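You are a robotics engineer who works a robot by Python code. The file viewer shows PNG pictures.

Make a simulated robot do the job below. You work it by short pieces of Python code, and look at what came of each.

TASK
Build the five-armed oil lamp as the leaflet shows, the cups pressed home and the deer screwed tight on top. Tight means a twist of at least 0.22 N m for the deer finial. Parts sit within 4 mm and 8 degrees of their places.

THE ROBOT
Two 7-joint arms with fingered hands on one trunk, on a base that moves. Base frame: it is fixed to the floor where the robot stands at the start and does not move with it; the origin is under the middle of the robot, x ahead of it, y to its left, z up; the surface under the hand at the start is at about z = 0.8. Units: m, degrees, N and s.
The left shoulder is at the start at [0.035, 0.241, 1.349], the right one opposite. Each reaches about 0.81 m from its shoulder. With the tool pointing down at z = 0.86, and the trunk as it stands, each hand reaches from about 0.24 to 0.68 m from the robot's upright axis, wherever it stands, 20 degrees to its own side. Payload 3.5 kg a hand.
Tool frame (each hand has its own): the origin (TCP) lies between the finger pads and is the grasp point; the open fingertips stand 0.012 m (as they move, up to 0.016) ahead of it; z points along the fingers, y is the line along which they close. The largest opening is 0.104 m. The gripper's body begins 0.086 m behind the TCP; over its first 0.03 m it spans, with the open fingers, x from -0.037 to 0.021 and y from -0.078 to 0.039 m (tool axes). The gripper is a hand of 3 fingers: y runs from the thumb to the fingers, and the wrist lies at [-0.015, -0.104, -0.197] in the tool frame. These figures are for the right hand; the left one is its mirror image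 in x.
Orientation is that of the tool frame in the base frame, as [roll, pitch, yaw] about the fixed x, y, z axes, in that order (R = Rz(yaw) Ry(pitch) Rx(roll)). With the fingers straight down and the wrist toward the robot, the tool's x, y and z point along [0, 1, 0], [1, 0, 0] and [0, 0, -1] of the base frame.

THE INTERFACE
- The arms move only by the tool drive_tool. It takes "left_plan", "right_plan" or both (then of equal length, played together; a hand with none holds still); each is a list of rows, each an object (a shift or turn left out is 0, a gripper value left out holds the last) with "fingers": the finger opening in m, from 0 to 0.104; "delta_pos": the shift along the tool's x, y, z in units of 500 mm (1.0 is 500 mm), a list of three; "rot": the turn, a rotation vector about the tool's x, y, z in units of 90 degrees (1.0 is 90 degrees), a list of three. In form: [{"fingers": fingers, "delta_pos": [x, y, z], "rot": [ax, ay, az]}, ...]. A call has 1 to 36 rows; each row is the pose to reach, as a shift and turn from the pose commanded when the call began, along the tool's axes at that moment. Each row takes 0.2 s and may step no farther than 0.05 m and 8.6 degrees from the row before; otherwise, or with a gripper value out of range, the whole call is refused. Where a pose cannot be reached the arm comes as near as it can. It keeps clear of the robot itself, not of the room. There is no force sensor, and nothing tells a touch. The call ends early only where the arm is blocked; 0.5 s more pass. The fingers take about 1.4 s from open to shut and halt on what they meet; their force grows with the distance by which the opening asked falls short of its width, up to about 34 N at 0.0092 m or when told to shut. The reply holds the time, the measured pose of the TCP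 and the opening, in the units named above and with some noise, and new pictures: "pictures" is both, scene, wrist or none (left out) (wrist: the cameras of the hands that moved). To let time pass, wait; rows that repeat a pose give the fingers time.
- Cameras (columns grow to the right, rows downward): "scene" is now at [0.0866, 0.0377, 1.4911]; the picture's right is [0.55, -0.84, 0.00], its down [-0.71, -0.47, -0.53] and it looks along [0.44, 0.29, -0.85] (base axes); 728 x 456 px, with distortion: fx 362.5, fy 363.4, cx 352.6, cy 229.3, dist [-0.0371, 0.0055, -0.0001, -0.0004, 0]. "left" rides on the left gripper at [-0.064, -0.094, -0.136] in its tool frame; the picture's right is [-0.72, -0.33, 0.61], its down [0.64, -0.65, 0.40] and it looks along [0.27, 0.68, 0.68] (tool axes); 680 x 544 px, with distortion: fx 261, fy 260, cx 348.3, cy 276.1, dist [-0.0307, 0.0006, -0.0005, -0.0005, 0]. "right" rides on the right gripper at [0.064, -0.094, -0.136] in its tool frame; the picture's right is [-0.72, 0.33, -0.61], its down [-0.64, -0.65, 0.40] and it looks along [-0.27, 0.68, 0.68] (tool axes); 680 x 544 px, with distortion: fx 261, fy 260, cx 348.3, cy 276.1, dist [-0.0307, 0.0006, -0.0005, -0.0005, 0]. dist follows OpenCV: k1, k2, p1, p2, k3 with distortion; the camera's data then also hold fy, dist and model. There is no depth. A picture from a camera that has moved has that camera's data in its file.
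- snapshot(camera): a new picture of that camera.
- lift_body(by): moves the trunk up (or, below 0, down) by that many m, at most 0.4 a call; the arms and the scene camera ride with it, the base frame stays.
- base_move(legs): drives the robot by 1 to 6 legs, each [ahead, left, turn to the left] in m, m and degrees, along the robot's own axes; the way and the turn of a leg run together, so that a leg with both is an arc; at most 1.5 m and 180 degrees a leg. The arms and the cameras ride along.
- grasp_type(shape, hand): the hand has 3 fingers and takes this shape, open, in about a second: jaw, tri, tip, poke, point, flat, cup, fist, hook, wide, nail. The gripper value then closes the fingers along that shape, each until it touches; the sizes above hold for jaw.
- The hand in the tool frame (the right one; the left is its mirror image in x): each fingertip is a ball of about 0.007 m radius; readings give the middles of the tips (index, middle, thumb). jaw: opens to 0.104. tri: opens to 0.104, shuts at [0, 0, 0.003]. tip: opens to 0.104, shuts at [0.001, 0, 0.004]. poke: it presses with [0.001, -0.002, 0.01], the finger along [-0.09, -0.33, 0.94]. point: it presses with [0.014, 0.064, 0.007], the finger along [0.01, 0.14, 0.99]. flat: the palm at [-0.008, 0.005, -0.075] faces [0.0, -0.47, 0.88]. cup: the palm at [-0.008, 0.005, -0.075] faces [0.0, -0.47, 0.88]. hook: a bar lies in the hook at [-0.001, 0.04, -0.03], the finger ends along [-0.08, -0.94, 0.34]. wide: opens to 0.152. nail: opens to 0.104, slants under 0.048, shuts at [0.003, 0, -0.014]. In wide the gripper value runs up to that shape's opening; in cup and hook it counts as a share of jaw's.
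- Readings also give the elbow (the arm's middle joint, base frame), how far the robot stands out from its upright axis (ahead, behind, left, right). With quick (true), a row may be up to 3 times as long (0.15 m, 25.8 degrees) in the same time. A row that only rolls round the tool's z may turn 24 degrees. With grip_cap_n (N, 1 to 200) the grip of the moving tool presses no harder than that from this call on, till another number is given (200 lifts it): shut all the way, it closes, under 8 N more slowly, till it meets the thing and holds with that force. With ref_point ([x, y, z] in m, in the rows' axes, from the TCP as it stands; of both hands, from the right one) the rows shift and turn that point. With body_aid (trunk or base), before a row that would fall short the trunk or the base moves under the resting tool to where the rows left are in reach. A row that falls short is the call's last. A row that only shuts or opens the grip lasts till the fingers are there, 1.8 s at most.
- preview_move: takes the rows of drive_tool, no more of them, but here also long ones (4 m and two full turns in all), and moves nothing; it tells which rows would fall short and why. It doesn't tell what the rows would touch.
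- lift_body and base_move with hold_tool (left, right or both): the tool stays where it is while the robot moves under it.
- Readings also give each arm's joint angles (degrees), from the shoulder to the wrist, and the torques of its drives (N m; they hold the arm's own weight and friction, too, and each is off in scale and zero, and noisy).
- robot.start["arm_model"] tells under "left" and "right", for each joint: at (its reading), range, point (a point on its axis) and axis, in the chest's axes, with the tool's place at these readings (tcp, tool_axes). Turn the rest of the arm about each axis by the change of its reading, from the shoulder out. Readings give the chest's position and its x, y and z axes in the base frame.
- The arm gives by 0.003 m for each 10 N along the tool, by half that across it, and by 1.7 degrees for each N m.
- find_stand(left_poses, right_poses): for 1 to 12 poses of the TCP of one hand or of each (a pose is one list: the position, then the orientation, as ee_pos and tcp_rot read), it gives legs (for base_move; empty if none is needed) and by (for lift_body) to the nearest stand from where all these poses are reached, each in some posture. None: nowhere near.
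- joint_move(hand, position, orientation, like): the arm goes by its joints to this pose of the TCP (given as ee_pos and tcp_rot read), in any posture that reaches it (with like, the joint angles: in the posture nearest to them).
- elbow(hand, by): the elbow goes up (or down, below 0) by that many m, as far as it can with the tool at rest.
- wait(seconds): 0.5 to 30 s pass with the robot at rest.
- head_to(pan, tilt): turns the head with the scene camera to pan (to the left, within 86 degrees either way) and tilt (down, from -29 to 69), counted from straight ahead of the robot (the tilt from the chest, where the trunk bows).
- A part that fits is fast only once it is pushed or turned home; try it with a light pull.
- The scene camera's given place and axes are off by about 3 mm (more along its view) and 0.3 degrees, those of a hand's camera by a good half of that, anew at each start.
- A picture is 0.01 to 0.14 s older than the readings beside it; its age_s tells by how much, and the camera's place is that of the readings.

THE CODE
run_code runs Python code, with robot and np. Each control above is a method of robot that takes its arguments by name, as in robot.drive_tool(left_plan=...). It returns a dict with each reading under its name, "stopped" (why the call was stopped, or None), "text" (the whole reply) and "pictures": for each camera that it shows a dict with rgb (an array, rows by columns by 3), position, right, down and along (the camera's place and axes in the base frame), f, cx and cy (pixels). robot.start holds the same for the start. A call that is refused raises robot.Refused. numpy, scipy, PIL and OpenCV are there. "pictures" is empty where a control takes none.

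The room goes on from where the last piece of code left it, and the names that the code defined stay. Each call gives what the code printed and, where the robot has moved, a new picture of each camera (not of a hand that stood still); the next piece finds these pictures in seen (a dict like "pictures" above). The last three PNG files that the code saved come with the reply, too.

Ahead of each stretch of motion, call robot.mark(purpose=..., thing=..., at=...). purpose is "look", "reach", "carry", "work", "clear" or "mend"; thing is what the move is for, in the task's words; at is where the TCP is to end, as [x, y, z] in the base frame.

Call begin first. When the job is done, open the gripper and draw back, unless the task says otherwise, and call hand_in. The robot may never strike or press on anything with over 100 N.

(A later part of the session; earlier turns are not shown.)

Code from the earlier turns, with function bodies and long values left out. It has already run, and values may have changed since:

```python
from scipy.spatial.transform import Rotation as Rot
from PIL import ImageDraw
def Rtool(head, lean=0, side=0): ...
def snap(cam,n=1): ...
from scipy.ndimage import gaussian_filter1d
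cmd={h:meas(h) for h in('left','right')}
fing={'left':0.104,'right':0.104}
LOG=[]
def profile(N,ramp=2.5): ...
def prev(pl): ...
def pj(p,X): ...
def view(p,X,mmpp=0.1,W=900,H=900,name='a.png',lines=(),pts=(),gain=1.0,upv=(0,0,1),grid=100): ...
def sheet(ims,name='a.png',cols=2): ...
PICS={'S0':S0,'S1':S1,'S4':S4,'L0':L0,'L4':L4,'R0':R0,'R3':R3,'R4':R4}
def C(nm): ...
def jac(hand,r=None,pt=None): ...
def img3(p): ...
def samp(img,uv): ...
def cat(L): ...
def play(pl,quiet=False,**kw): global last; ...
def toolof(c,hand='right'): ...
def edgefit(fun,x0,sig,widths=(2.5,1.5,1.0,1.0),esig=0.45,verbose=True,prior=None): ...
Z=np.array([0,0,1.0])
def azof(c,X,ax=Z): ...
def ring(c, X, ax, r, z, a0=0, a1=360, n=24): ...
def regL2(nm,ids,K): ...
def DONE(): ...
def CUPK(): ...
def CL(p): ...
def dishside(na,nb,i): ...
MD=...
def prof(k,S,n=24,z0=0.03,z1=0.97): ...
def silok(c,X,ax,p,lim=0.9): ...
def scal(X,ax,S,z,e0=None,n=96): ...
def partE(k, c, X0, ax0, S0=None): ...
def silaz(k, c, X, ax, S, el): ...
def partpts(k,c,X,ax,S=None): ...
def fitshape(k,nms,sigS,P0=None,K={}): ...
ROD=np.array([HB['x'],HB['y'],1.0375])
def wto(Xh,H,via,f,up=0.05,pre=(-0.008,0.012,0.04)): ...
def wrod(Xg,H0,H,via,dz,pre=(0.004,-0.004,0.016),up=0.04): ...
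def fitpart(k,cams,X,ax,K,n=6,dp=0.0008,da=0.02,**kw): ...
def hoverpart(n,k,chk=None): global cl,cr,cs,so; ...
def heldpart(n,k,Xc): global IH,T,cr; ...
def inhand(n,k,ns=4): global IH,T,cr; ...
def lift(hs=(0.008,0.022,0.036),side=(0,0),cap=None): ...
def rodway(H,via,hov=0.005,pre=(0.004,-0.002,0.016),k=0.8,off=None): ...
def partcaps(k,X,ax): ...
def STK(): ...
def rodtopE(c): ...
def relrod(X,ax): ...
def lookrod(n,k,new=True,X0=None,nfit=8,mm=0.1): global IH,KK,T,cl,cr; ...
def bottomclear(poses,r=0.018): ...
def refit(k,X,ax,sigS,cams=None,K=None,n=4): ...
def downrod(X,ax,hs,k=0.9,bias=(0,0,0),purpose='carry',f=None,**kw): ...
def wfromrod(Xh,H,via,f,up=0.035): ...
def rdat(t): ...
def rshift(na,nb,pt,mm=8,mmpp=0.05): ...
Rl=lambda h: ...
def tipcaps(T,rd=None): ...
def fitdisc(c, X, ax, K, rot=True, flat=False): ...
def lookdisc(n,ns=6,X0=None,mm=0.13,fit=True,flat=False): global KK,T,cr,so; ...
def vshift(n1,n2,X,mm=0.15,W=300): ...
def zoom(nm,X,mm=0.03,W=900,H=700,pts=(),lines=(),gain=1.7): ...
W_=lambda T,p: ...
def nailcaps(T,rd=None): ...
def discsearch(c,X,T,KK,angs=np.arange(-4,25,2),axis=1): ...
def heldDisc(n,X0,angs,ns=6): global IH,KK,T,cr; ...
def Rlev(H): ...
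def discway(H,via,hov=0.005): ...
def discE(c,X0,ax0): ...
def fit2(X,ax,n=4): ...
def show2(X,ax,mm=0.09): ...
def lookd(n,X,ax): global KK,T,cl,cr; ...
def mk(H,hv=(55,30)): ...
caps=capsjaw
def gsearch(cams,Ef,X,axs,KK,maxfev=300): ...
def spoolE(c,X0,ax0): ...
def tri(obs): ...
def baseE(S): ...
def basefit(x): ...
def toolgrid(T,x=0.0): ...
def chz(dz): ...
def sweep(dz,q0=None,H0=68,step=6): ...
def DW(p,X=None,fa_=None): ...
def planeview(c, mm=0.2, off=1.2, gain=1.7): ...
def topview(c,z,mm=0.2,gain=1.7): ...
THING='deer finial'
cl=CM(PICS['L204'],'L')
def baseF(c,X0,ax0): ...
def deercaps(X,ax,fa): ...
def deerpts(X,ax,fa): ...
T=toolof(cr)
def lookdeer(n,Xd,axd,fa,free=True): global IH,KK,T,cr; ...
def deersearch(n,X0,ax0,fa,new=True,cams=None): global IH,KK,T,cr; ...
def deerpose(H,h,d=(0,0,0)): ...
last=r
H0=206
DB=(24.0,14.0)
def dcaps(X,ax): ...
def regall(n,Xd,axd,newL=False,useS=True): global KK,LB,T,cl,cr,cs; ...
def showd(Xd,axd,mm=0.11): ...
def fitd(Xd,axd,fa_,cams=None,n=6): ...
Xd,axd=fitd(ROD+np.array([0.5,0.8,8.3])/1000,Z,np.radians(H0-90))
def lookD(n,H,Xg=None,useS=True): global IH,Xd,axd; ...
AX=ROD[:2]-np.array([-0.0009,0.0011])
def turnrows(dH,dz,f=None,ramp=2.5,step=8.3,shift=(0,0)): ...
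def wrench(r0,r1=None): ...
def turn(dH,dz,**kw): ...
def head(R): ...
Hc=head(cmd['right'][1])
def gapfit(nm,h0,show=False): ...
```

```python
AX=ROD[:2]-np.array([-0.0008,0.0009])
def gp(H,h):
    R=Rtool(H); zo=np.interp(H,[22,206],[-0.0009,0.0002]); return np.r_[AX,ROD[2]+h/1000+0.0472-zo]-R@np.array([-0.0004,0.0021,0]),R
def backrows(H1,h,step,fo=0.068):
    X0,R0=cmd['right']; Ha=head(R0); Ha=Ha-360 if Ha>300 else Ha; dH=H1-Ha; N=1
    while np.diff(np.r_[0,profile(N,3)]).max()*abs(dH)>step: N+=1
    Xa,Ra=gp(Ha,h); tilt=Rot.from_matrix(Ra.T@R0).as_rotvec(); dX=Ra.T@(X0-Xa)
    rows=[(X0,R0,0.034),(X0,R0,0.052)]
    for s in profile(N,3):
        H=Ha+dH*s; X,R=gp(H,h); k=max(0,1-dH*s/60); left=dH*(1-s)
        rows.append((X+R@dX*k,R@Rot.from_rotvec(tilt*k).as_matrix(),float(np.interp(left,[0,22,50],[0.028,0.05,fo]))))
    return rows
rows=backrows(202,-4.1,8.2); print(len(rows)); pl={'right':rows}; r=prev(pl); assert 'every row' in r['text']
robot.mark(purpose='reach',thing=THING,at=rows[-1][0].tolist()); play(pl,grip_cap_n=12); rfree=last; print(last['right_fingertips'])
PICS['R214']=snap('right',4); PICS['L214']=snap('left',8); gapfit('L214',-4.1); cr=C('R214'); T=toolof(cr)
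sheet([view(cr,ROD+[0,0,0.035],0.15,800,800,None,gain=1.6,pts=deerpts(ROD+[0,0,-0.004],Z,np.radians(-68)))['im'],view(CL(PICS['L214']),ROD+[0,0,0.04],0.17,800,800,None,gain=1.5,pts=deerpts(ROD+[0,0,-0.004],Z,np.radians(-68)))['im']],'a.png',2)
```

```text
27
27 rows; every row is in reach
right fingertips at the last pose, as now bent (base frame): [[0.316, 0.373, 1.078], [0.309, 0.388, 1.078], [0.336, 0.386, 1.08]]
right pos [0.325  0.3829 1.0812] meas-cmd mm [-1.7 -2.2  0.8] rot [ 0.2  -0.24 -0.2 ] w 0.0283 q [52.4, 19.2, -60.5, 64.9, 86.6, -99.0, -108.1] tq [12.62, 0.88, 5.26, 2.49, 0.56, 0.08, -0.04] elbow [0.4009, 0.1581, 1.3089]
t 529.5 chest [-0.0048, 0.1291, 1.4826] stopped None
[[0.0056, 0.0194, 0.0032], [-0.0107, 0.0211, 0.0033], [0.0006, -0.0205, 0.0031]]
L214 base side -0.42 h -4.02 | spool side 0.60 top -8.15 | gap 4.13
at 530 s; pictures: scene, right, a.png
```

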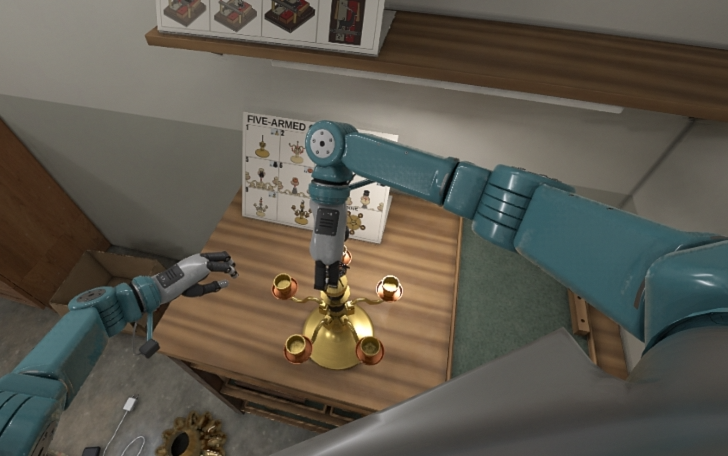

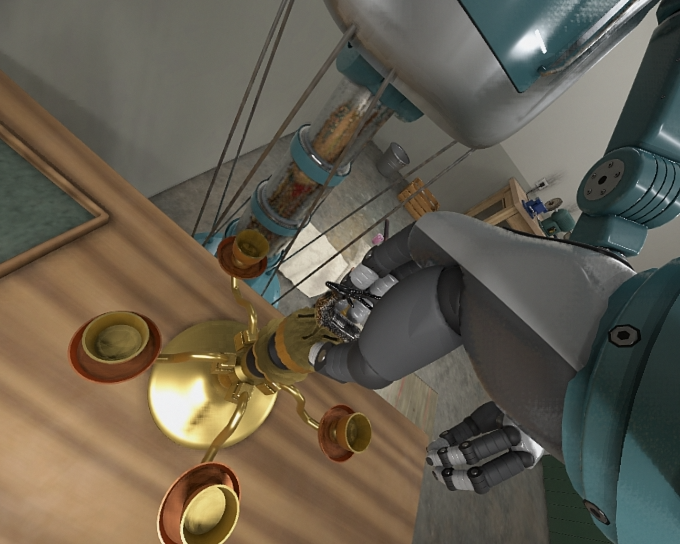

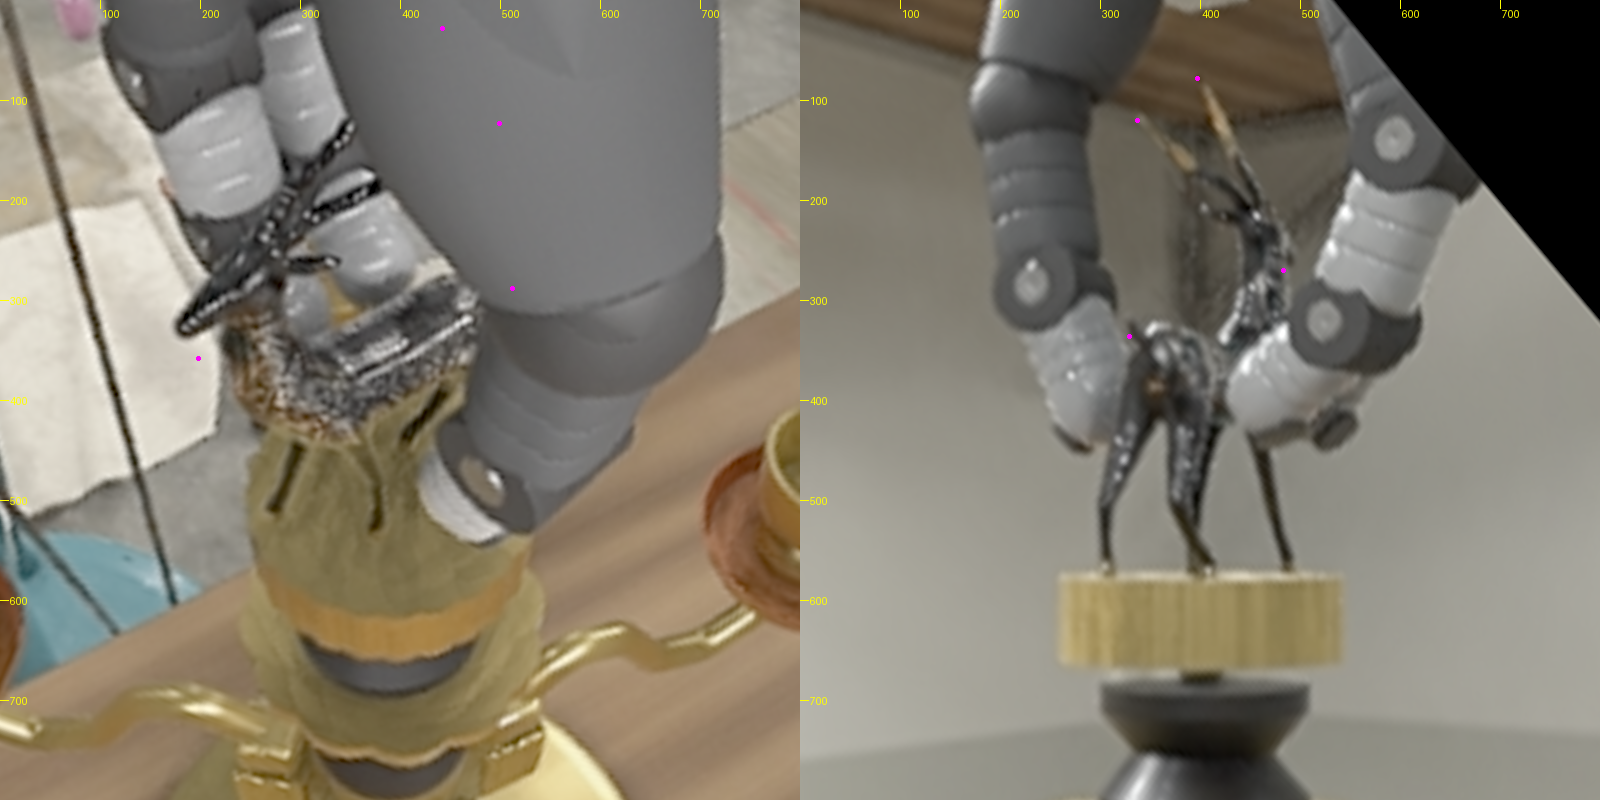

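```python
PITCH=1.2
def strokerows(Ha,Hb,h,step=8.2,close=True,f=0.0):
    N=1
    while np.diff(np.r_[0,profile(N,3)]).max()*abs(Hb-Ha)>step: N+=1
    rows=[(*cmd['right'],f)] if close else []
    for s in profile(N,3): rows.append((*gp(Ha+(Hb-Ha)*s,h-PITCH*(Ha-Hb)*s/360),f))
    return rows
def stroke(Ha,Hb,h,cap=12,**kw):
    rows=strokerows(Ha,Hb,h,**kw); pl={'right':rows}; r=prev(pl); assert 'every row' in r['text']
    robot.mark(purpose='work',thing=THING,at=rows[-1][0].tolist()); play(pl,grip_cap_n=cap); print(last['right_fingertips'])
def lookS(n,h,fdeg):
    global cr,cl
    PICS['R%d'%n]=snap('right',4); PICS['L%d'%n]=snap('left',8); g=gapfit('L%d'%n,h); cr=C('R%d'%n)
    cl=regL2('L%d'%n,(0,1,3,4),caps(toolof(cr))+DONE()+CUPK()+STK())
    P_=deerpts(ROD+[0,0,h/1000],Z,np.radians(fdeg))
    sheet([view(cr,ROD+[0,0,0.03],0.2,600,640,None,gain=1.6,pts=P_)['im'],view(cl,ROD+[0,0,0.035],0.2,600,640,None,gain=1.5,pts=P_)['im'],view(cl,ROD+[0,0,-0.008],0.09,600,640,None,gain=1.5)['im']],'a.png',3); return g
hD=-4.1
stroke(202,22,hD); hD-=0.6
lookS(215,hD,112)
```

```text
26 rows; every row is in reach
right fingertips at the last pose, as now bent (base frame): [[0.337, 0.396, 1.077], [0.345, 0.38, 1.077], [0.303, 0.376, 1.078]]
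right pos [0.3235 0.3821 1.0791] meas-cmd mm [ 1.  -2.2 -1.8] rot [-0.24 -0.21  0.3 ] w 0.0115 q [11.9, 6.2, -39.2, 109.1, -23.6, -100.7, 64.4] tq [7.28, -3.98, 1.11, 5.85, -0.01, 0.08, -0.09] elbow [0.261, 0.0653, 1.1903]
t 535.6 chest [-0.0033, 0.1299, 1.4818] stopped None
[[0.006, 0.0102, 0.004], [-0.0112, 0.0131, 0.0049], [-0.0002, -0.0123, 0.0015]]
L215 base side 0.90 h -4.11 | spool side 1.50 top -7.61 | gap 3.50
edge rms px 0.31 used ['131/151'] max prior dev 1.3
L215 [ 0.3 -0.2  0.9] [-0.12 -0.04  0.07]
at 536 s; pictures: scene, right, a.png
```

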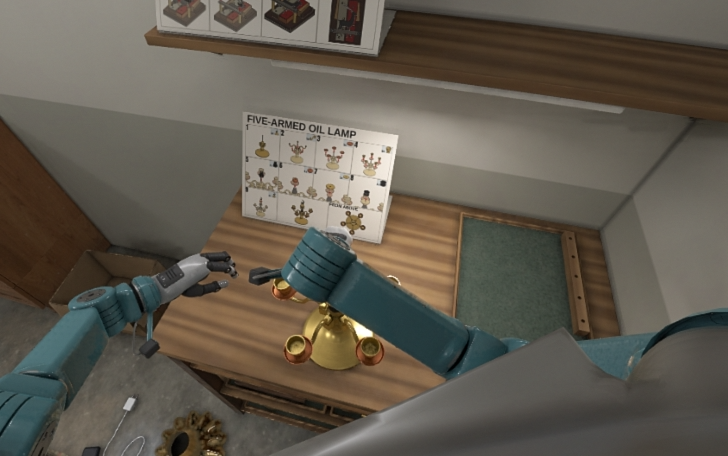

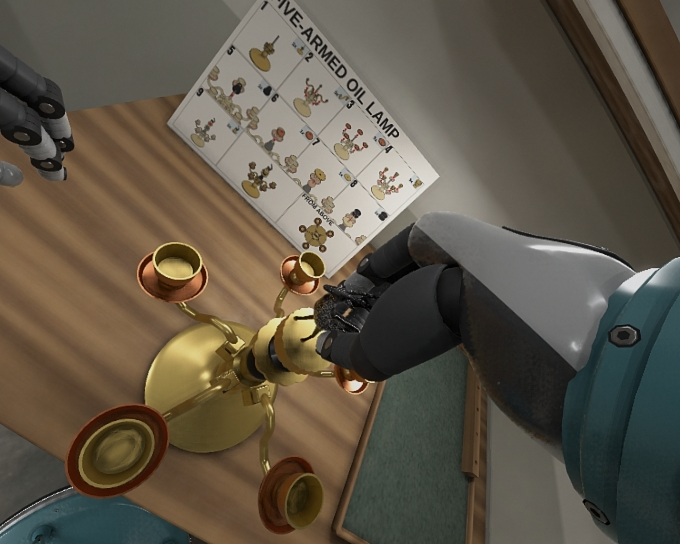

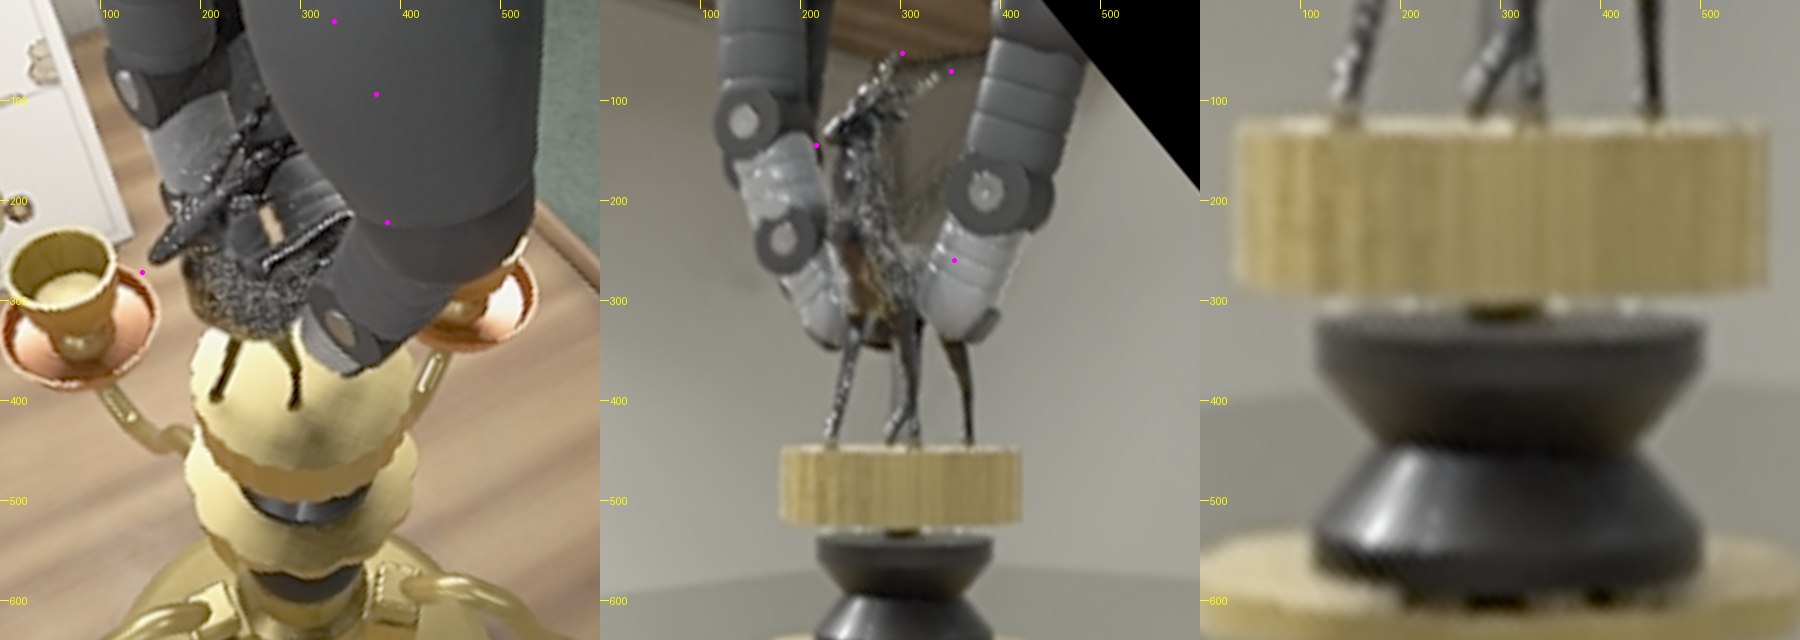

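```python
PITCH=1.25
def gp(H,h):
    R=Rtool(H); zo=np.interp(H,[22,206],[-0.0009,0.0002]); return np.r_[AX,ROD[2]+h/1000+0.0472-zo]-R@np.array([-0.0004,0.0015,0]),R
def back(H1,h,step=12.5,cap=12):
    try:
        rows=backrows(H1,h,step); pl={'right':rows}; r=prev(pl); assert 'every row' in r['text']
        robot.mark(purpose='reach',thing=THING,at=rows[-1][0].tolist()); play(pl,grip_cap_n=cap)
    except robot.Refused as e:
        print('refused',e); rows=backrows(H1,h,8.2); play({'right':rows},grip_cap_n=cap)
hD=-4.75
back(202,hD); stroke(202,22,hD); hD-=0.625
lookS(216,hD,-68)
```

```text
20 rows; every row is in reach
right fingertips at the last pose, as now bent (base frame): [[0.318, 0.374, 1.076], [0.31, 0.389, 1.076], [0.337, 0.388, 1.078]]
right pos [0.3251 0.3829 1.0805] meas-cmd mm [-1.  -2.   0.7] rot [-0.17  0.15 -0.2 ] w 0.0308 q [53.1, 19.1, -61.9, 64.0, 87.9, -98.5, -108.3] tq [13.27, 0.29, 5.38, 1.98, 0.56, -0.04, -0.04] elbow [0.404, 0.1622, 1.3153]
t 541.6 chest [-0.0045, 0.129, 1.4825] stopped None
26 rows; every row is in reach
right fingertips at the last pose, as now bent (base frame): [[0.339, 0.396, 1.077], [0.347, 0.381, 1.077], [0.3, 0.374, 1.078]]
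right pos [0.3244 0.3823 1.0777] meas-cmd mm [ 1.3 -2.2 -2.5] rot [-0.17  0.15 -0.1 ] w 0.0093 q [13.1, 7.5, -40.6, 108.7, -21.8, -101.3, 66.7] tq [8.46, -3.0, 1.67, 5.6, -0.23, 0.87, 0.07] elbow [0.2724, 0.0636, 1.1921]
t 547.8 chest [-0.0032, 0.1293, 1.4827] stopped None
[[0.0059, 0.0102, 0.0038], [-0.0112, 0.0123, 0.005], [0.0016, -0.0116, 0.0027]]
L216 base side 0.73 h -5.22 | spool side 1.28 top -8.08 | gap 2.87
edge rms px 0.28 used ['129/151'] max prior dev 1.1
L216 [ 0.2 -0.4  0.8] [-0.09 -0.06  0.05]
at 548 s; pictures: scene, a.png
```

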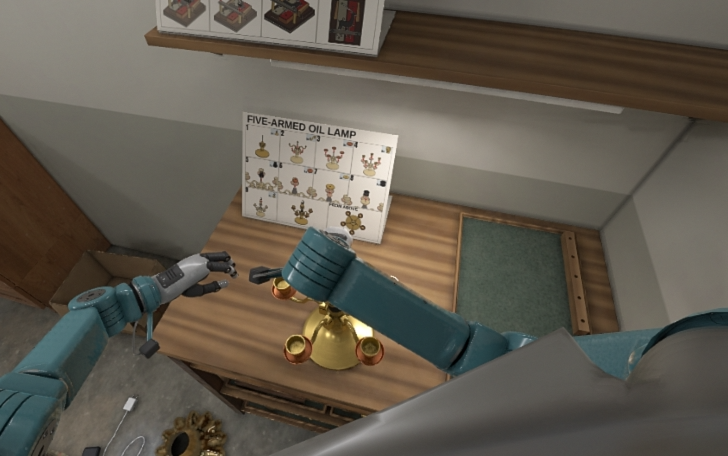

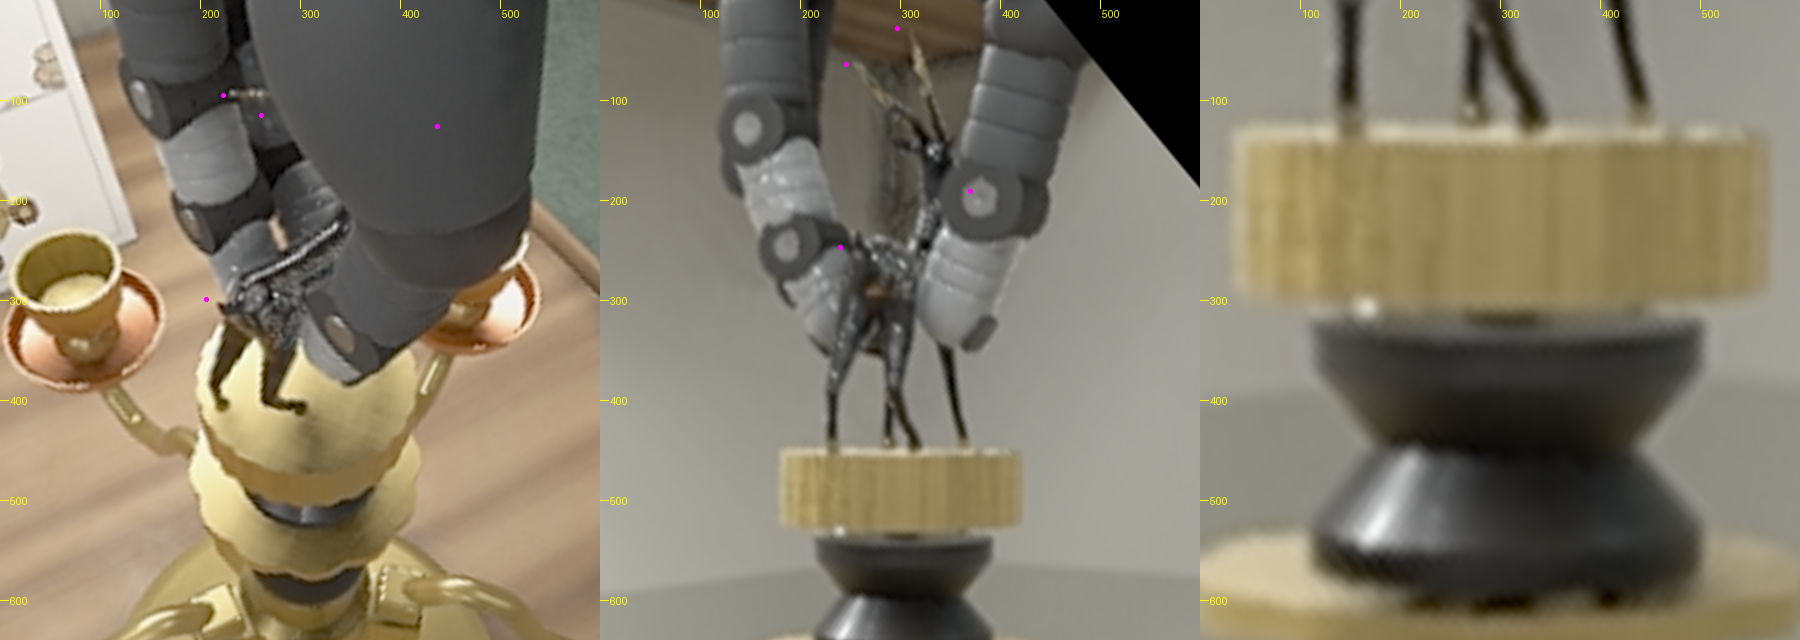

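```python
def gp(H,h):
    R=Rtool(H); k=np.interp(H,[22,206],[1,0]); return np.r_[AX+k*np.array([0.0006,-0.0003]),ROD[2]+h/1000+0.047]-R@np.array([-0.0004,0.0012,0]),R
back(202,hD); stroke(202,22,hD); hD-=0.625
g,_=lookS(217,hD,112); assert 1.9<g<2.6
back(202,hD); stroke(202,22,hD); hD-=0.625
lookS(218,hD,-68)
```

```text
20 rows; every row is in reach
right fingertips at the last pose, as now bent (base frame): [[0.318, 0.374, 1.075], [0.309, 0.389, 1.075], [0.336, 0.387, 1.076]]
right pos [0.3256 0.3828 1.0801] meas-cmd mm [-0.3 -2.   1. ] rot [-0.09 -0.04  0.2 ] w 0.0326 q [53.8, 19.5, -63.6, 64.2, 89.0, -97.7, -108.4] tq [12.3, 0.99, 5.27, 1.91, 0.5, 0.07, -0.02] elbow [0.4074, 0.1588, 1.3177]
t 553.7 chest [-0.0049, 0.1279, 1.4819] stopped None
26 rows; every row is in reach
right fingertips at the last pose, as now bent (base frame): [[0.341, 0.397, 1.076], [0.347, 0.381, 1.076], [0.302, 0.375, 1.076]]
right pos [0.3242 0.383  1.0783] meas-cmd mm [ 0.3 -1.3 -0.2] rot [ 0.39 -0.17  0.2 ] w 0.0107 q [13.9, 8.9, -42.0, 109.2, -20.6, -101.5, 68.0] tq [7.53, -2.13, 2.67, 4.77, -0.42, 0.15, -0.07] elbow [0.2793, 0.0662, 1.1924]
t 560.2 chest [-0.0041, 0.1291, 1.4808] stopped None
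[[0.006, 0.0107, 0.0034], [-0.0109, 0.0128, 0.0036], [-0.0005, -0.0133, 0.0022]]
L217 base side 0.67 h -5.65 | spool side 1.15 top -7.87 | gap 2.22
edge rms px 0.30 used ['129/151'] max prior dev 0.8
L217 [ 0.3 -0.2  0.5] [-0.08 -0.05  0.07]
20 rows; every row is in reach
right fingertips at the last pose, as now bent (base frame): [[0.317, 0.374, 1.075], [0.309, 0.389, 1.075], [0.337, 0.388, 1.076]]
right pos [0.3248 0.3827 1.0793] meas-cmd mm [-1.1 -2.1  0.8] rot [-0.04  0.09 -0.1 ] w 0.0297 q [54.3, 19.8, -64.8, 64.0, 90.1, -96.8, -108.6] tq [12.79, 0.58, 5.29, 2.19, 0.51, 0.04, -0.04] elbow [0.4075, 0.1609, 1.3207]
t 566.2 chest [-0.0051, 0.1287, 1.4825] stopped None
26 rows; every row is in reach
right fingertips at the last pose, as now bent (base frame): [[0.34, 0.396, 1.074], [0.346, 0.381, 1.074], [0.302, 0.374, 1.075]]
right pos [0.3235 0.3836 1.0764] meas-cmd mm [-0.4 -0.7 -1.5] rot [ 0.06  0.13 -0.3 ] w 0.0115 q [15.3, 10.1, -43.8, 108.7, -18.6, -102.3, 70.7] tq [8.35, -2.6, 2.9, 5.33, -0.57, 0.28, -0.04] elbow [0.2856, 0.0675, 1.1953]
t 572.3 chest [-0.0033, 0.13, 1.4821] stopped None
[[0.0068, 0.0098, 0.0043], [-0.0108, 0.014, 0.003], [0.0015, -0.012, 0.0017]]
L218 base side 0.96 h -6.42 | spool side 1.48 top -7.94 | gap 1.52
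edge rms px 0.30 used ['129/151'] max prior dev 1.0
L218 [ 0.1 -0.1  0.6] [-0.1  -0.05  0.07]
at 572 s; pictures: scene, a.png
```

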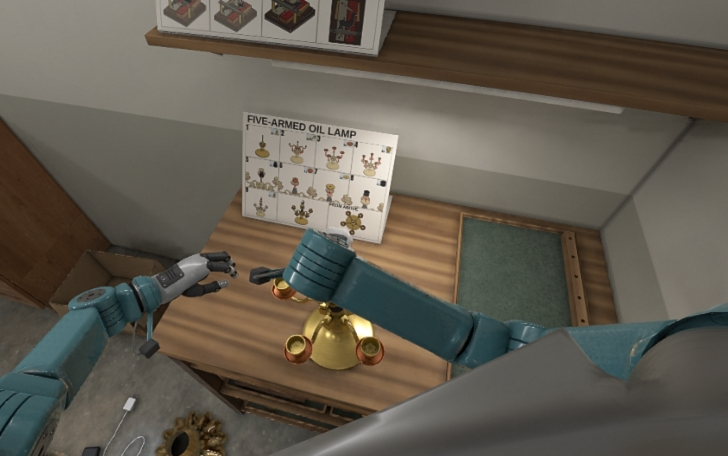

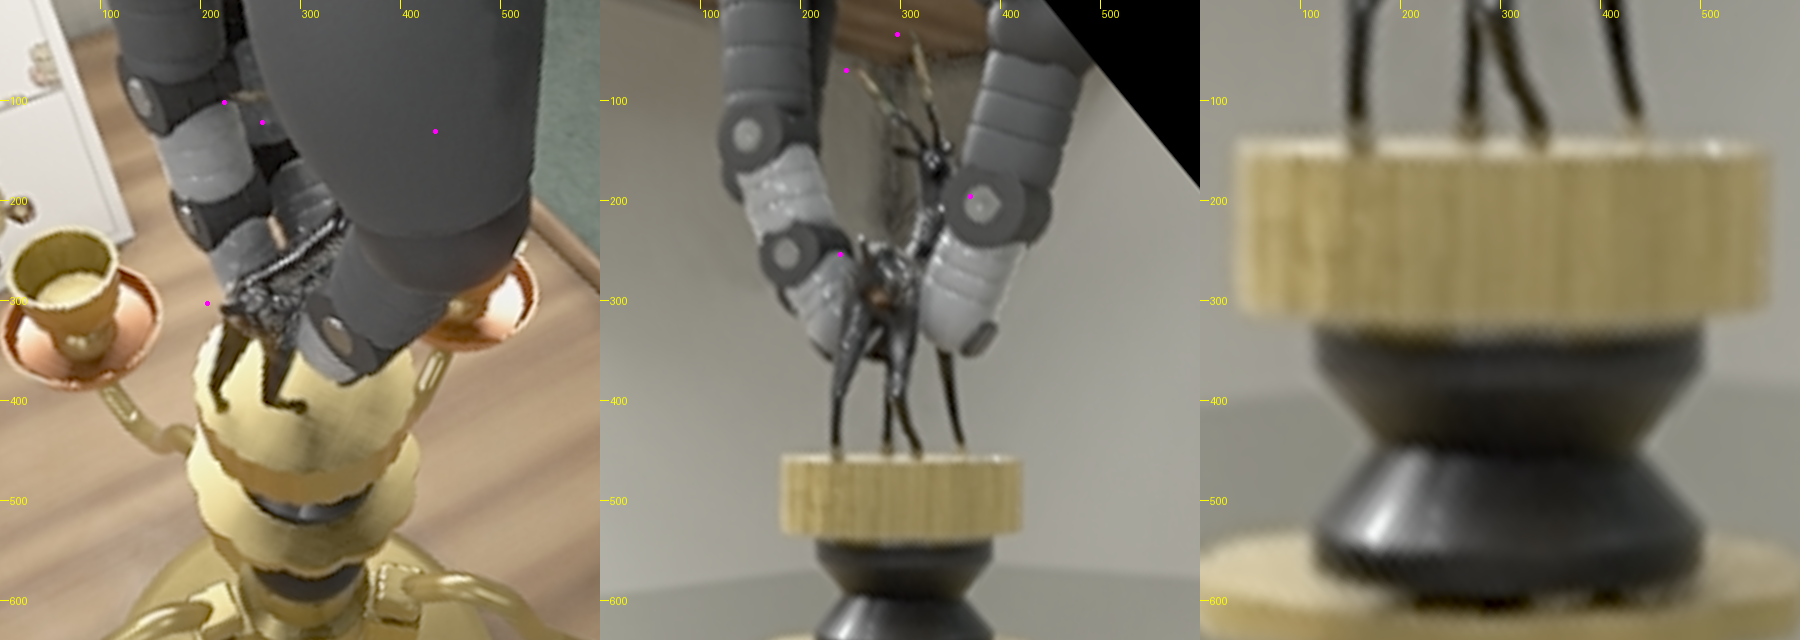

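```python
def spooltop(nm):
    c=CL(PICS[nm]); az=azof(c,ROD,Z); e1=np.cross(Z,az); o=[]
    for a0,a1 in ((115,155),(205,245),(-45,45)):
        E=lambda x:[(c,*ring(c,ROD+e1*0.0006+[0,0,x[0]],Z,17.7,0,a0,a1,14))]
        x,_=edgefit(E,np.array([-0.0082]),[0.002],widths=(1.2,1,0.8),verbose=False); o.append(round(x[0]*1000,2))
    return o
for nm in ('L209','L210','L211','L212'): print(nm,spooltop(nm))
def baseedge(nm,h0):
    c=CL(PICS[nm]); az=azof(c,ROD,Z); e1=np.cross(Z,az); o=[]
    for zz,a0,a1 in ((0,-70,-15),(0,15,70),(14,-60,60)):
        E=lambda x:[(c,*ring(c,ROD-e1*0.0003+[0,0,x[0]],Z,24,zz,a0,a1,14))]
        x,_=edgefit(E,np.array([h0/1000]),[0.002],widths=(1.2,1,0.8),verbose=False); o.append(round(x[0]*1000,2))
    return o
for nm,h in (('L211',-3.5),('L212',-3.6)): print(nm,baseedge(nm,h))
for cm,r in LOG[-14:]: print(r['time'],round(head(cm['right'][1])),r['right_joint torques'],r['right_width'])
```

```text
L209 [np.float64(-7.86), np.float64(-7.95), np.float64(-8.38)]
L210 [np.float64(-8.11), np.float64(-8.19), np.float64(-8.25)]
L211 [np.float64(-8.3), np.float64(-8.24), np.float64(-8.42)]
L212 [np.float64(-8.31), np.float64(-8.27), np.float64(-8.42)]
L211 [np.float64(-3.33), np.float64(-3.3), np.float64(-3.66)]
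L212 [np.float64(-3.47), np.float64(-3.51), np.float64(-3.76)]
506.1 118 [6.67, 10.15, 7.27, 1.96, 0.6, 0.78, -0.04] 0.0163
514.2 206 [12.98, 0.11, 5.43, 2.46, 0.67, 0.0, -0.11] 0.0157
515.4 206 [13.14, 0.17, 5.22, 2.65, 0.71, -0.03, -0.09] 0.0157
516.3 206 [13.12, -0.62, 4.81, 2.49, 0.56, 0.67, -0.2] 0.0158
518.3 156 [10.38, 4.2, 5.99, 3.01, 0.27, 0.32, -0.03] 0.0158
522.4 22 [7.05, -3.47, 1.14, 4.7, -0.29, 0.14, -0.05] 0.0158
529.5 202 [12.62, 0.88, 5.26, 2.49, 0.56, 0.08, -0.04] 0.0283
535.6 22 [7.28, -3.98, 1.11, 5.85, -0.01, 0.08, -0.09] 0.0115
541.6 202 [13.27, 0.29, 5.38, 1.98, 0.56, -0.04, -0.04] 0.0308
547.8 22 [8.46, -3.0, 1.67, 5.6, -0.23, 0.87, 0.07] 0.0093
553.7 202 [12.3, 0.99, 5.27, 1.91, 0.5, 0.07, -0.02] 0.0326
560.2 22 [7.53, -2.13, 2.67, 4.77, -0.42, 0.15, -0.07] 0.0107
566.2 202 [12.79, 0.58, 5.29, 2.19, 0.51, 0.04, -0.04] 0.0297
572.3 22 [8.35, -2.6, 2.9, 5.33, -0.57, 0.28, -0.04] 0.0115
at 572 s; pictures: none, as the robot has not moved
```

```python
back(202,hD); stroke(202,22,hD); hD-=0.625
lookS(219,hD,112)
```

```text
20 rows; every row is in reach
right fingertips at the last pose, as now bent (base frame): [[0.318, 0.374, 1.074], [0.308, 0.388, 1.075], [0.336, 0.387, 1.076]]
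right pos [0.3254 0.3833 1.0782] meas-cmd mm [-0.5 -1.5  0.3] rot [0.02 0.22 0.  ] w 0.0306 q [55.1, 20.2, -66.5, 64.0, 91.5, -95.9, -108.8] tq [13.04, 0.71, 5.34, 2.26, 0.52, 0.1, -0.04] elbow [0.411, 0.1609, 1.3246]
t 578.3 chest [-0.0051, 0.1285, 1.4804] stopped None
26 rows; every row is in reach
right fingertips at the last pose, as now bent (base frame): [[0.341, 0.397, 1.074], [0.346, 0.381, 1.074], [0.302, 0.375, 1.075]]
right pos [0.3231 0.3839 1.077 ] meas-cmd mm [-0.8 -0.4 -0.3] rot [-0.04  0.09  0.  ] w 0.0128 q [16.3, 10.9, -45.0, 108.6, -17.5, -102.9, 71.7] tq [7.78, -1.23, 2.76, 4.73, -0.54, 0.02, -0.08] elbow [0.2883, 0.0653, 1.2016]
t 584.8 chest [-0.0045, 0.1284, 1.4821] stopped None
[[0.0063, 0.0114, 0.0025], [-0.0105, 0.015, 0.0041], [0.0001, -0.0116, 0.0012]]
L219 base side 0.55 h -7.09 | spool side 1.06 top -7.93 | gap 0.85
edge rms px 0.28 used ['126/151'] max prior dev 0.9
L219 [ 0.3 -0.4  0.6] [-0.08 -0.05  0.08]
at 585 s; pictures: scene, a.png
```

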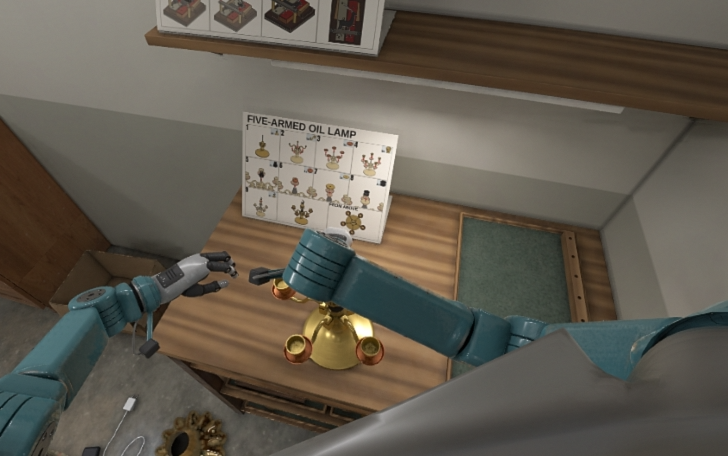

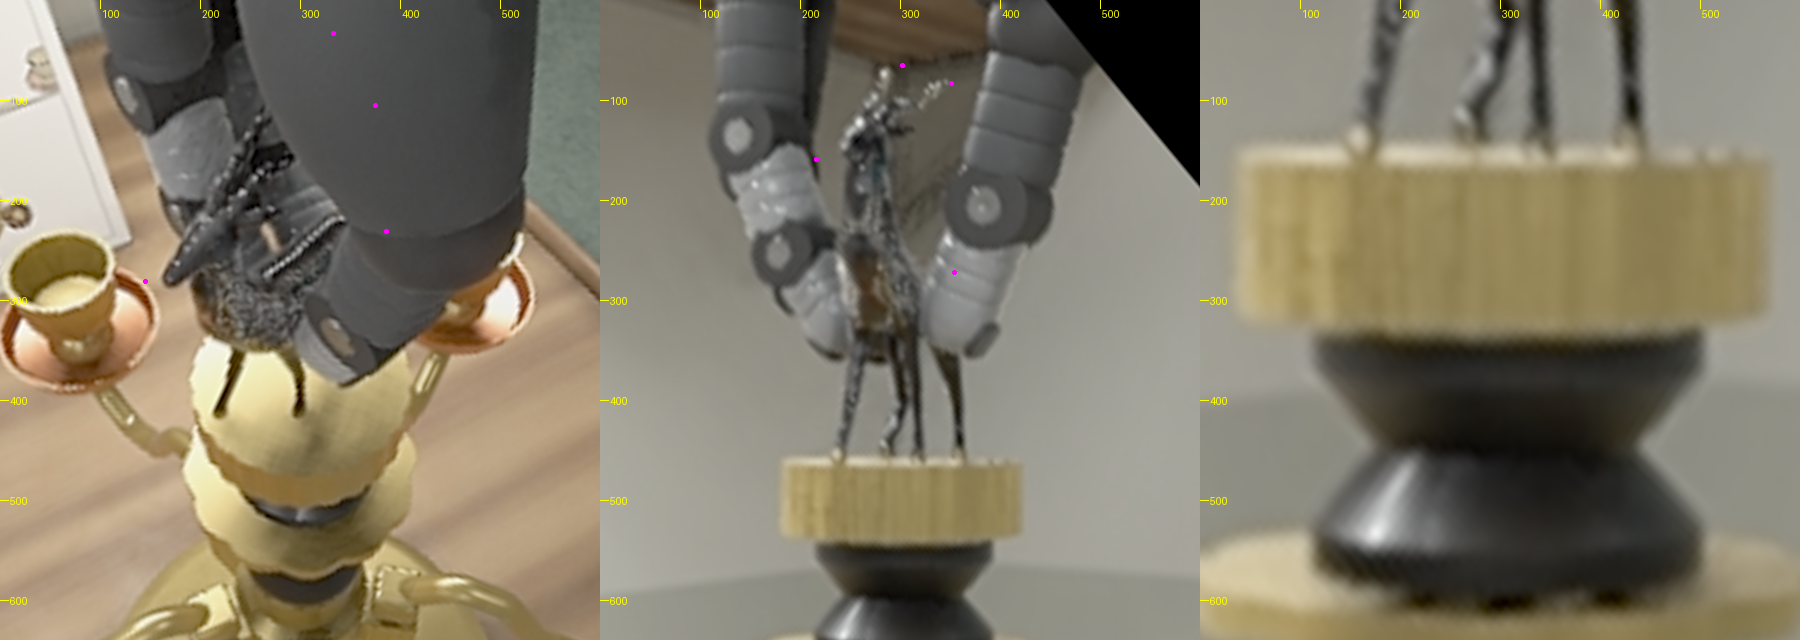

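```python
def feetstrip(nm,h,zs=(17.5,21),mm=0.05):
    c=CL(PICS[nm]); az=azof(c,ROD,Z); e1=np.cross(Z,az); g=gapfit(nm,h)
    return c,az,e1
ims=[]; HS={'211':-3.5,'212':-3.6,'213':-3.8,'214':-4.0,'215':-4.1,'216':-5.2,'217':-5.65,'218':-6.4,'219':-7.1}
def baseX(nm,h0):
    c=CL(PICS[nm]); az=azof(c,ROD,Z); e1=np.cross(Z,az)
    def Eb(x):
        X=ROD+e1*x[0]+[0,0,x[1]]; zs=np.linspace(2,12,8)/1000; a=0.024/np.linalg.norm((c['position']-X)[:2])
        sd=(np.concatenate([X+Z*zs[:,None]+0.024*(s*e1*np.sqrt(1-a*a)+az*a) for s in (1,-1)]),np.tile(Z,(16,1)))
        return [(c,*cat([sd,ring(c,X,Z,24,0,-70,70,30),ring(c,X,Z,24,14,-60,60,24)]))]
    x,_=edgefit(Eb,np.array([0,h0/1000]),[0.002,0.002],widths=(2,1.5,1,0.8),verbose=False); return c,ROD+e1*x[0]+[0,0,x[1]]
for n,h in HS.items():
    c,Xb=baseX('L'+n,h); im=view(c,Xb+[0,0,0.02],0.09,620,220,None,gain=1.5,grid=50)['im']; ImageDraw.Draw(im).text((300,200),n,fill=(255,0,0)); ims.append(im)
sheet(ims,'a.png',3)
```

```text
at 585 s; pictures: a.png
```

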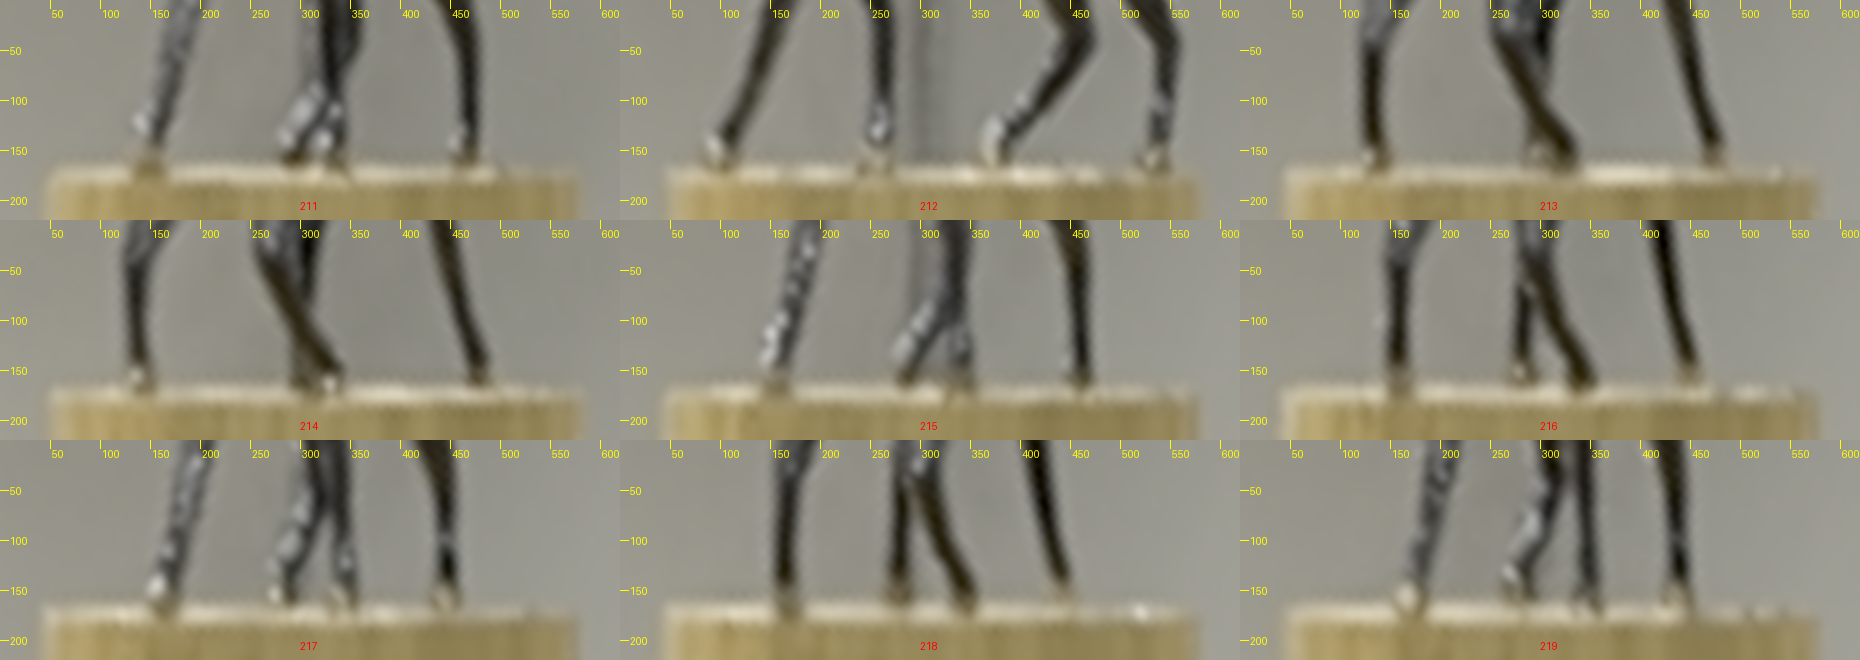

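```python
from scipy.optimize import least_squares
OB={'211':(116,{'FR':(152,168),'HR':(292,312),'FL':(332,328),'HL':(470,468)}),'212':(66,{'FR':(105,125),'HR':(385,420),'FL':(260,262),'HL':(540,545)}),'213':(-68,{'FR':(470,455),'HR':(320,292),'FL':(298,298),'HL':(132,130)})}
VS_={}
for n in OB:
    c,Xb=baseX('L'+n,HS[n]); VS_[n]=(view(c,Xb+[0,0,0.02],0.09,620,220,None,grid=0),Xb)
def legW(p,Xb,F):
    F=np.radians(F); return Xb+np.array([p[0]*np.cos(F)-p[1]*np.sin(F),p[0]*np.sin(F)+p[1]*np.cos(F),p[2]])/1000
LEG={}
for k in ('FR','HR','FL','HL'):
    LEG[k]=[]
    for j,z in enumerate((17.3,20.9)):
        r=least_squares(lambda p:[pj(VS_[n][0],legW([p[0],p[1],z],VS_[n][1],OB[n][0]))[0]-OB[n][1][k][j] for n in OB],[0,0]); LEG[k].append(np.r_[r.x,z]); print(k,r.x.round(1),r.fun.round(1))
def yaw(nm,h,F0,span=30):
    c,Xb=baseX(nm,h); g=img3(c).mean(2,keepdims=True); Fs=np.arange(F0-span,F0+span,0.25); sc=[]
    for F in Fs:
        P_=np.array([legW(a+(b-a)*t,Xb,F) for a,b in LEG.values() for t in np.linspace(0,1.6,7)]); sc.append(samp(g,pj(c,P_)[:,None,:]).mean())
    sc=gaussian_filter1d(np.array(sc),3); return float(Fs[np.argmin(sc)])
for n,F in (('211',116),('212',66),('213',-68),('214',-68),('215',112),('216',-68),('217',112),('218',-68),('219',112)): print(n,yaw('L'+n,HS[n],F+5)-F)
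```

```text
FR [17.7 -6.1] [-2.6  0.1 -2.7]
FR [16.  -5.6] [-2.4  0.  -2.5]
HR [-8.4 -6.4] [0.5 0.  0.5]
HR [-11.6  -5.8] [2.8 0.3 2.7]
FL [5.5 5. ] [-1.7 -0.2 -1.9]
FL [5.3 4.7] [-0.1 -0.  -0.1]
HL [-19.7   6.1] [-3.6 -0.9 -3.9]
HL [-20.3   5.7] [-2.3 -0.6 -2.5]
211 -1.25
212 -0.5
213 0.0
214 1.25
215 5.75
216 9.0
217 10.25
218 11.25
219 13.0
at 585 s; pictures: none, as the robot has not moved
```

```python
back(202,hD); stroke(202,102,hD); hD-=1.25*100/360
def chk(n,F,hmeas):
    g,hm=lookS(n,hmeas,F+10); y=yaw('L%d'%n,hm,F+18); print('facing %.1f lag %.1f'%(y,y-F)); return hm
hm=chk(220,12,-7.4)
```

```text
20 rows; every row is in reach
right fingertips at the last pose, as now bent (base frame): [[0.317, 0.374, 1.075], [0.307, 0.388, 1.074], [0.336, 0.388, 1.076]]
right pos [0.3252 0.3834 1.0782] meas-cmd mm [-0.7 -1.4  1. ] rot [ 0.22 -0.02  0.1 ] w 0.0316 q [55.8, 20.5, -68.0, 64.3, 92.5, -94.9, -108.6] tq [12.45, 1.23, 5.6, 2.17, 0.61, 0.1, -0.06] elbow [0.4116, 0.1615, 1.3241]
t 590.7 chest [-0.005, 0.128, 1.482] stopped None
16 rows; every row is in reach
right fingertips at the last pose, as now bent (base frame): [[0.314, 0.4, 1.074], [0.33, 0.406, 1.074], [0.328, 0.36, 1.075]]
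right pos [0.3236 0.3825 1.0763] meas-cmd mm [-1.2 -0.8 -0.6] rot [ 0.02 -0.1  -0.1 ] w 0.0089 q [30.2, 41.1, -55.0, 110.0, 42.5, -56.1, 7.8] tq [8.0, 4.36, 6.19, 3.49, 0.05, 0.14, -0.06] elbow [0.4258, 0.0117, 1.2784]
t 595.2 chest [-0.0042, 0.1306, 1.4818] stopped None
[[0.0058, 0.0096, 0.0042], [-0.0121, 0.0128, 0.0051], [-0.0003, -0.0129, 0.0028]]
L220 base side 0.30 h -7.51 | spool side 0.99 top -8.01 | gap 0.50
edge rms px 0.27 used ['125/151'] max prior dev 0.9
L220 [ 0.3 -0.2  0.3] [-0.07 -0.06  0.09]
facing 24.8 lag 12.8
at 595 s; pictures: scene, right, a.png
```

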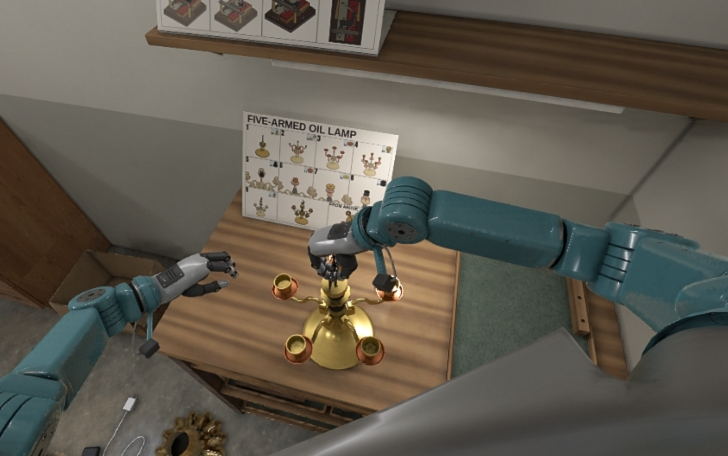

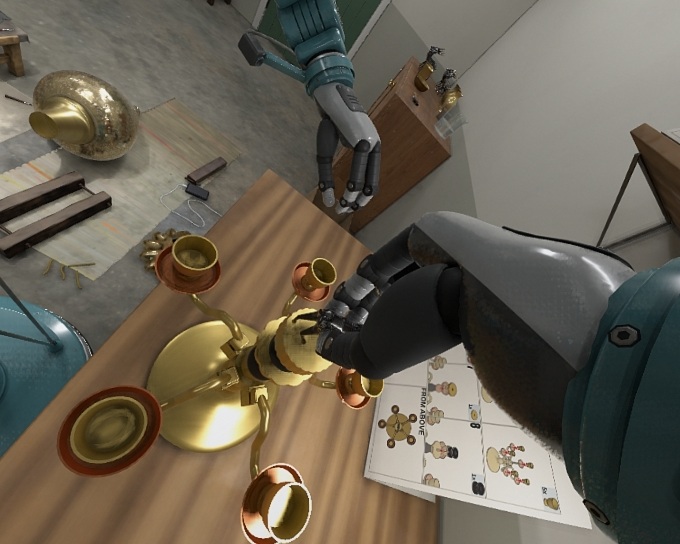

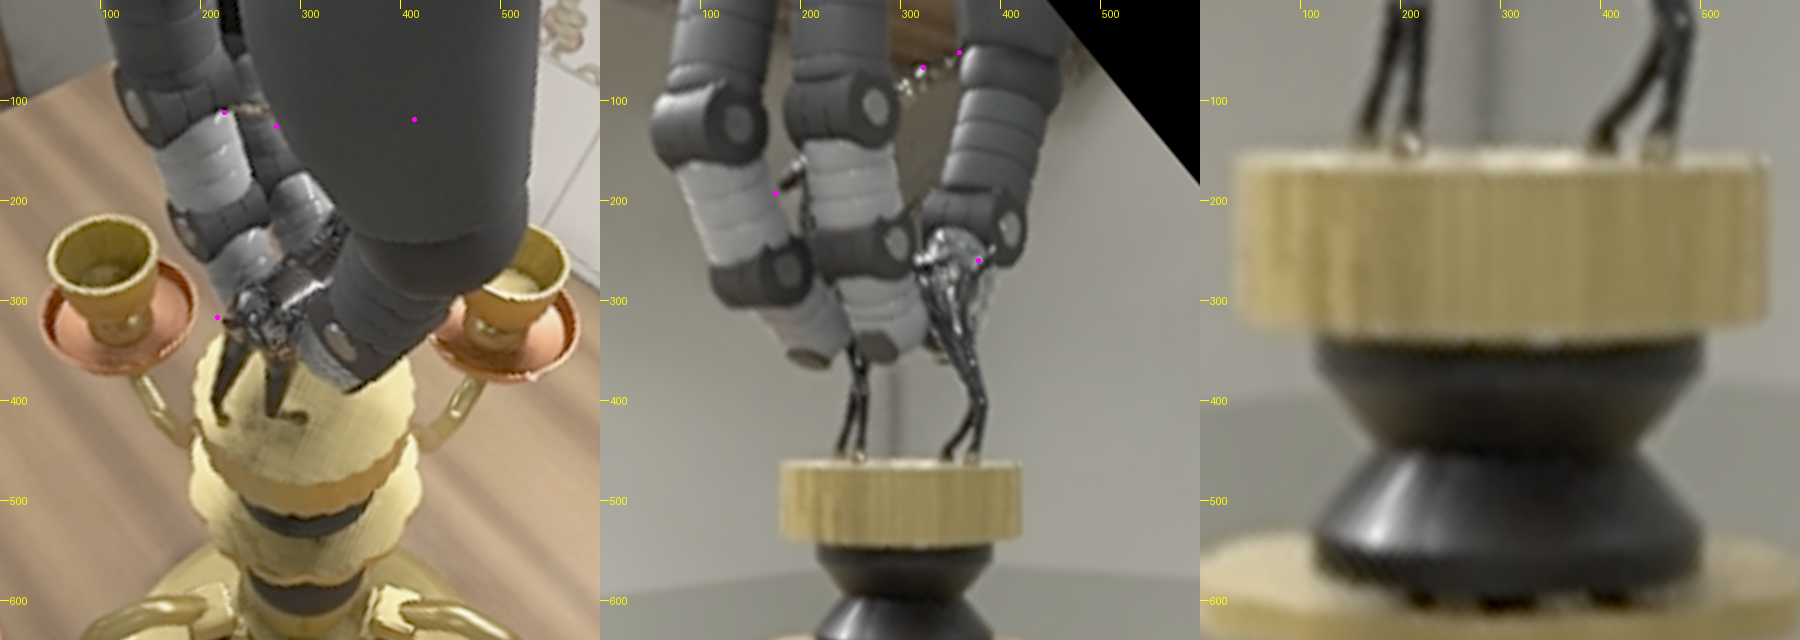

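```python
stroke(102,22,hD,close=False); hD-=1.25*80/360
hm=chk(221,-68,-7.8)
```

```text
13 rows; every row is in reach
right fingertips at the last pose, as now bent (base frame): [[0.33, 0.392, 1.073], [0.339, 0.378, 1.072], [0.311, 0.378, 1.074]]
right pos [0.3239 0.3822 1.076 ] meas-cmd mm [-0.  -2.1 -0.6] rot [ 0.04 -0.09  0.1 ] w 0.0086 q [18.0, 12.8, -47.4, 108.6, -15.3, -103.4, 74.4] tq [7.61, -1.63, 2.67, 5.43, -0.42, 0.43, -0.03] elbow [0.3028, 0.0676, 1.2009]
t 598.1 chest [-0.0041, 0.1302, 1.483] stopped None
[[0.0058, 0.0096, 0.0042], [-0.0121, 0.0128, 0.0051], [-0.0003, -0.0129, 0.0028]]
L221 base side 0.76 h -7.49 | spool side 1.22 top -7.75 | gap 0.27
edge rms px 0.28 used ['127/151'] max prior dev 0.9
L221 [ 0.3 -0.2  0.6] [-0.09 -0.05  0.08]
facing -56.5 lag 11.5
at 598 s; pictures: scene, right, a.png
```

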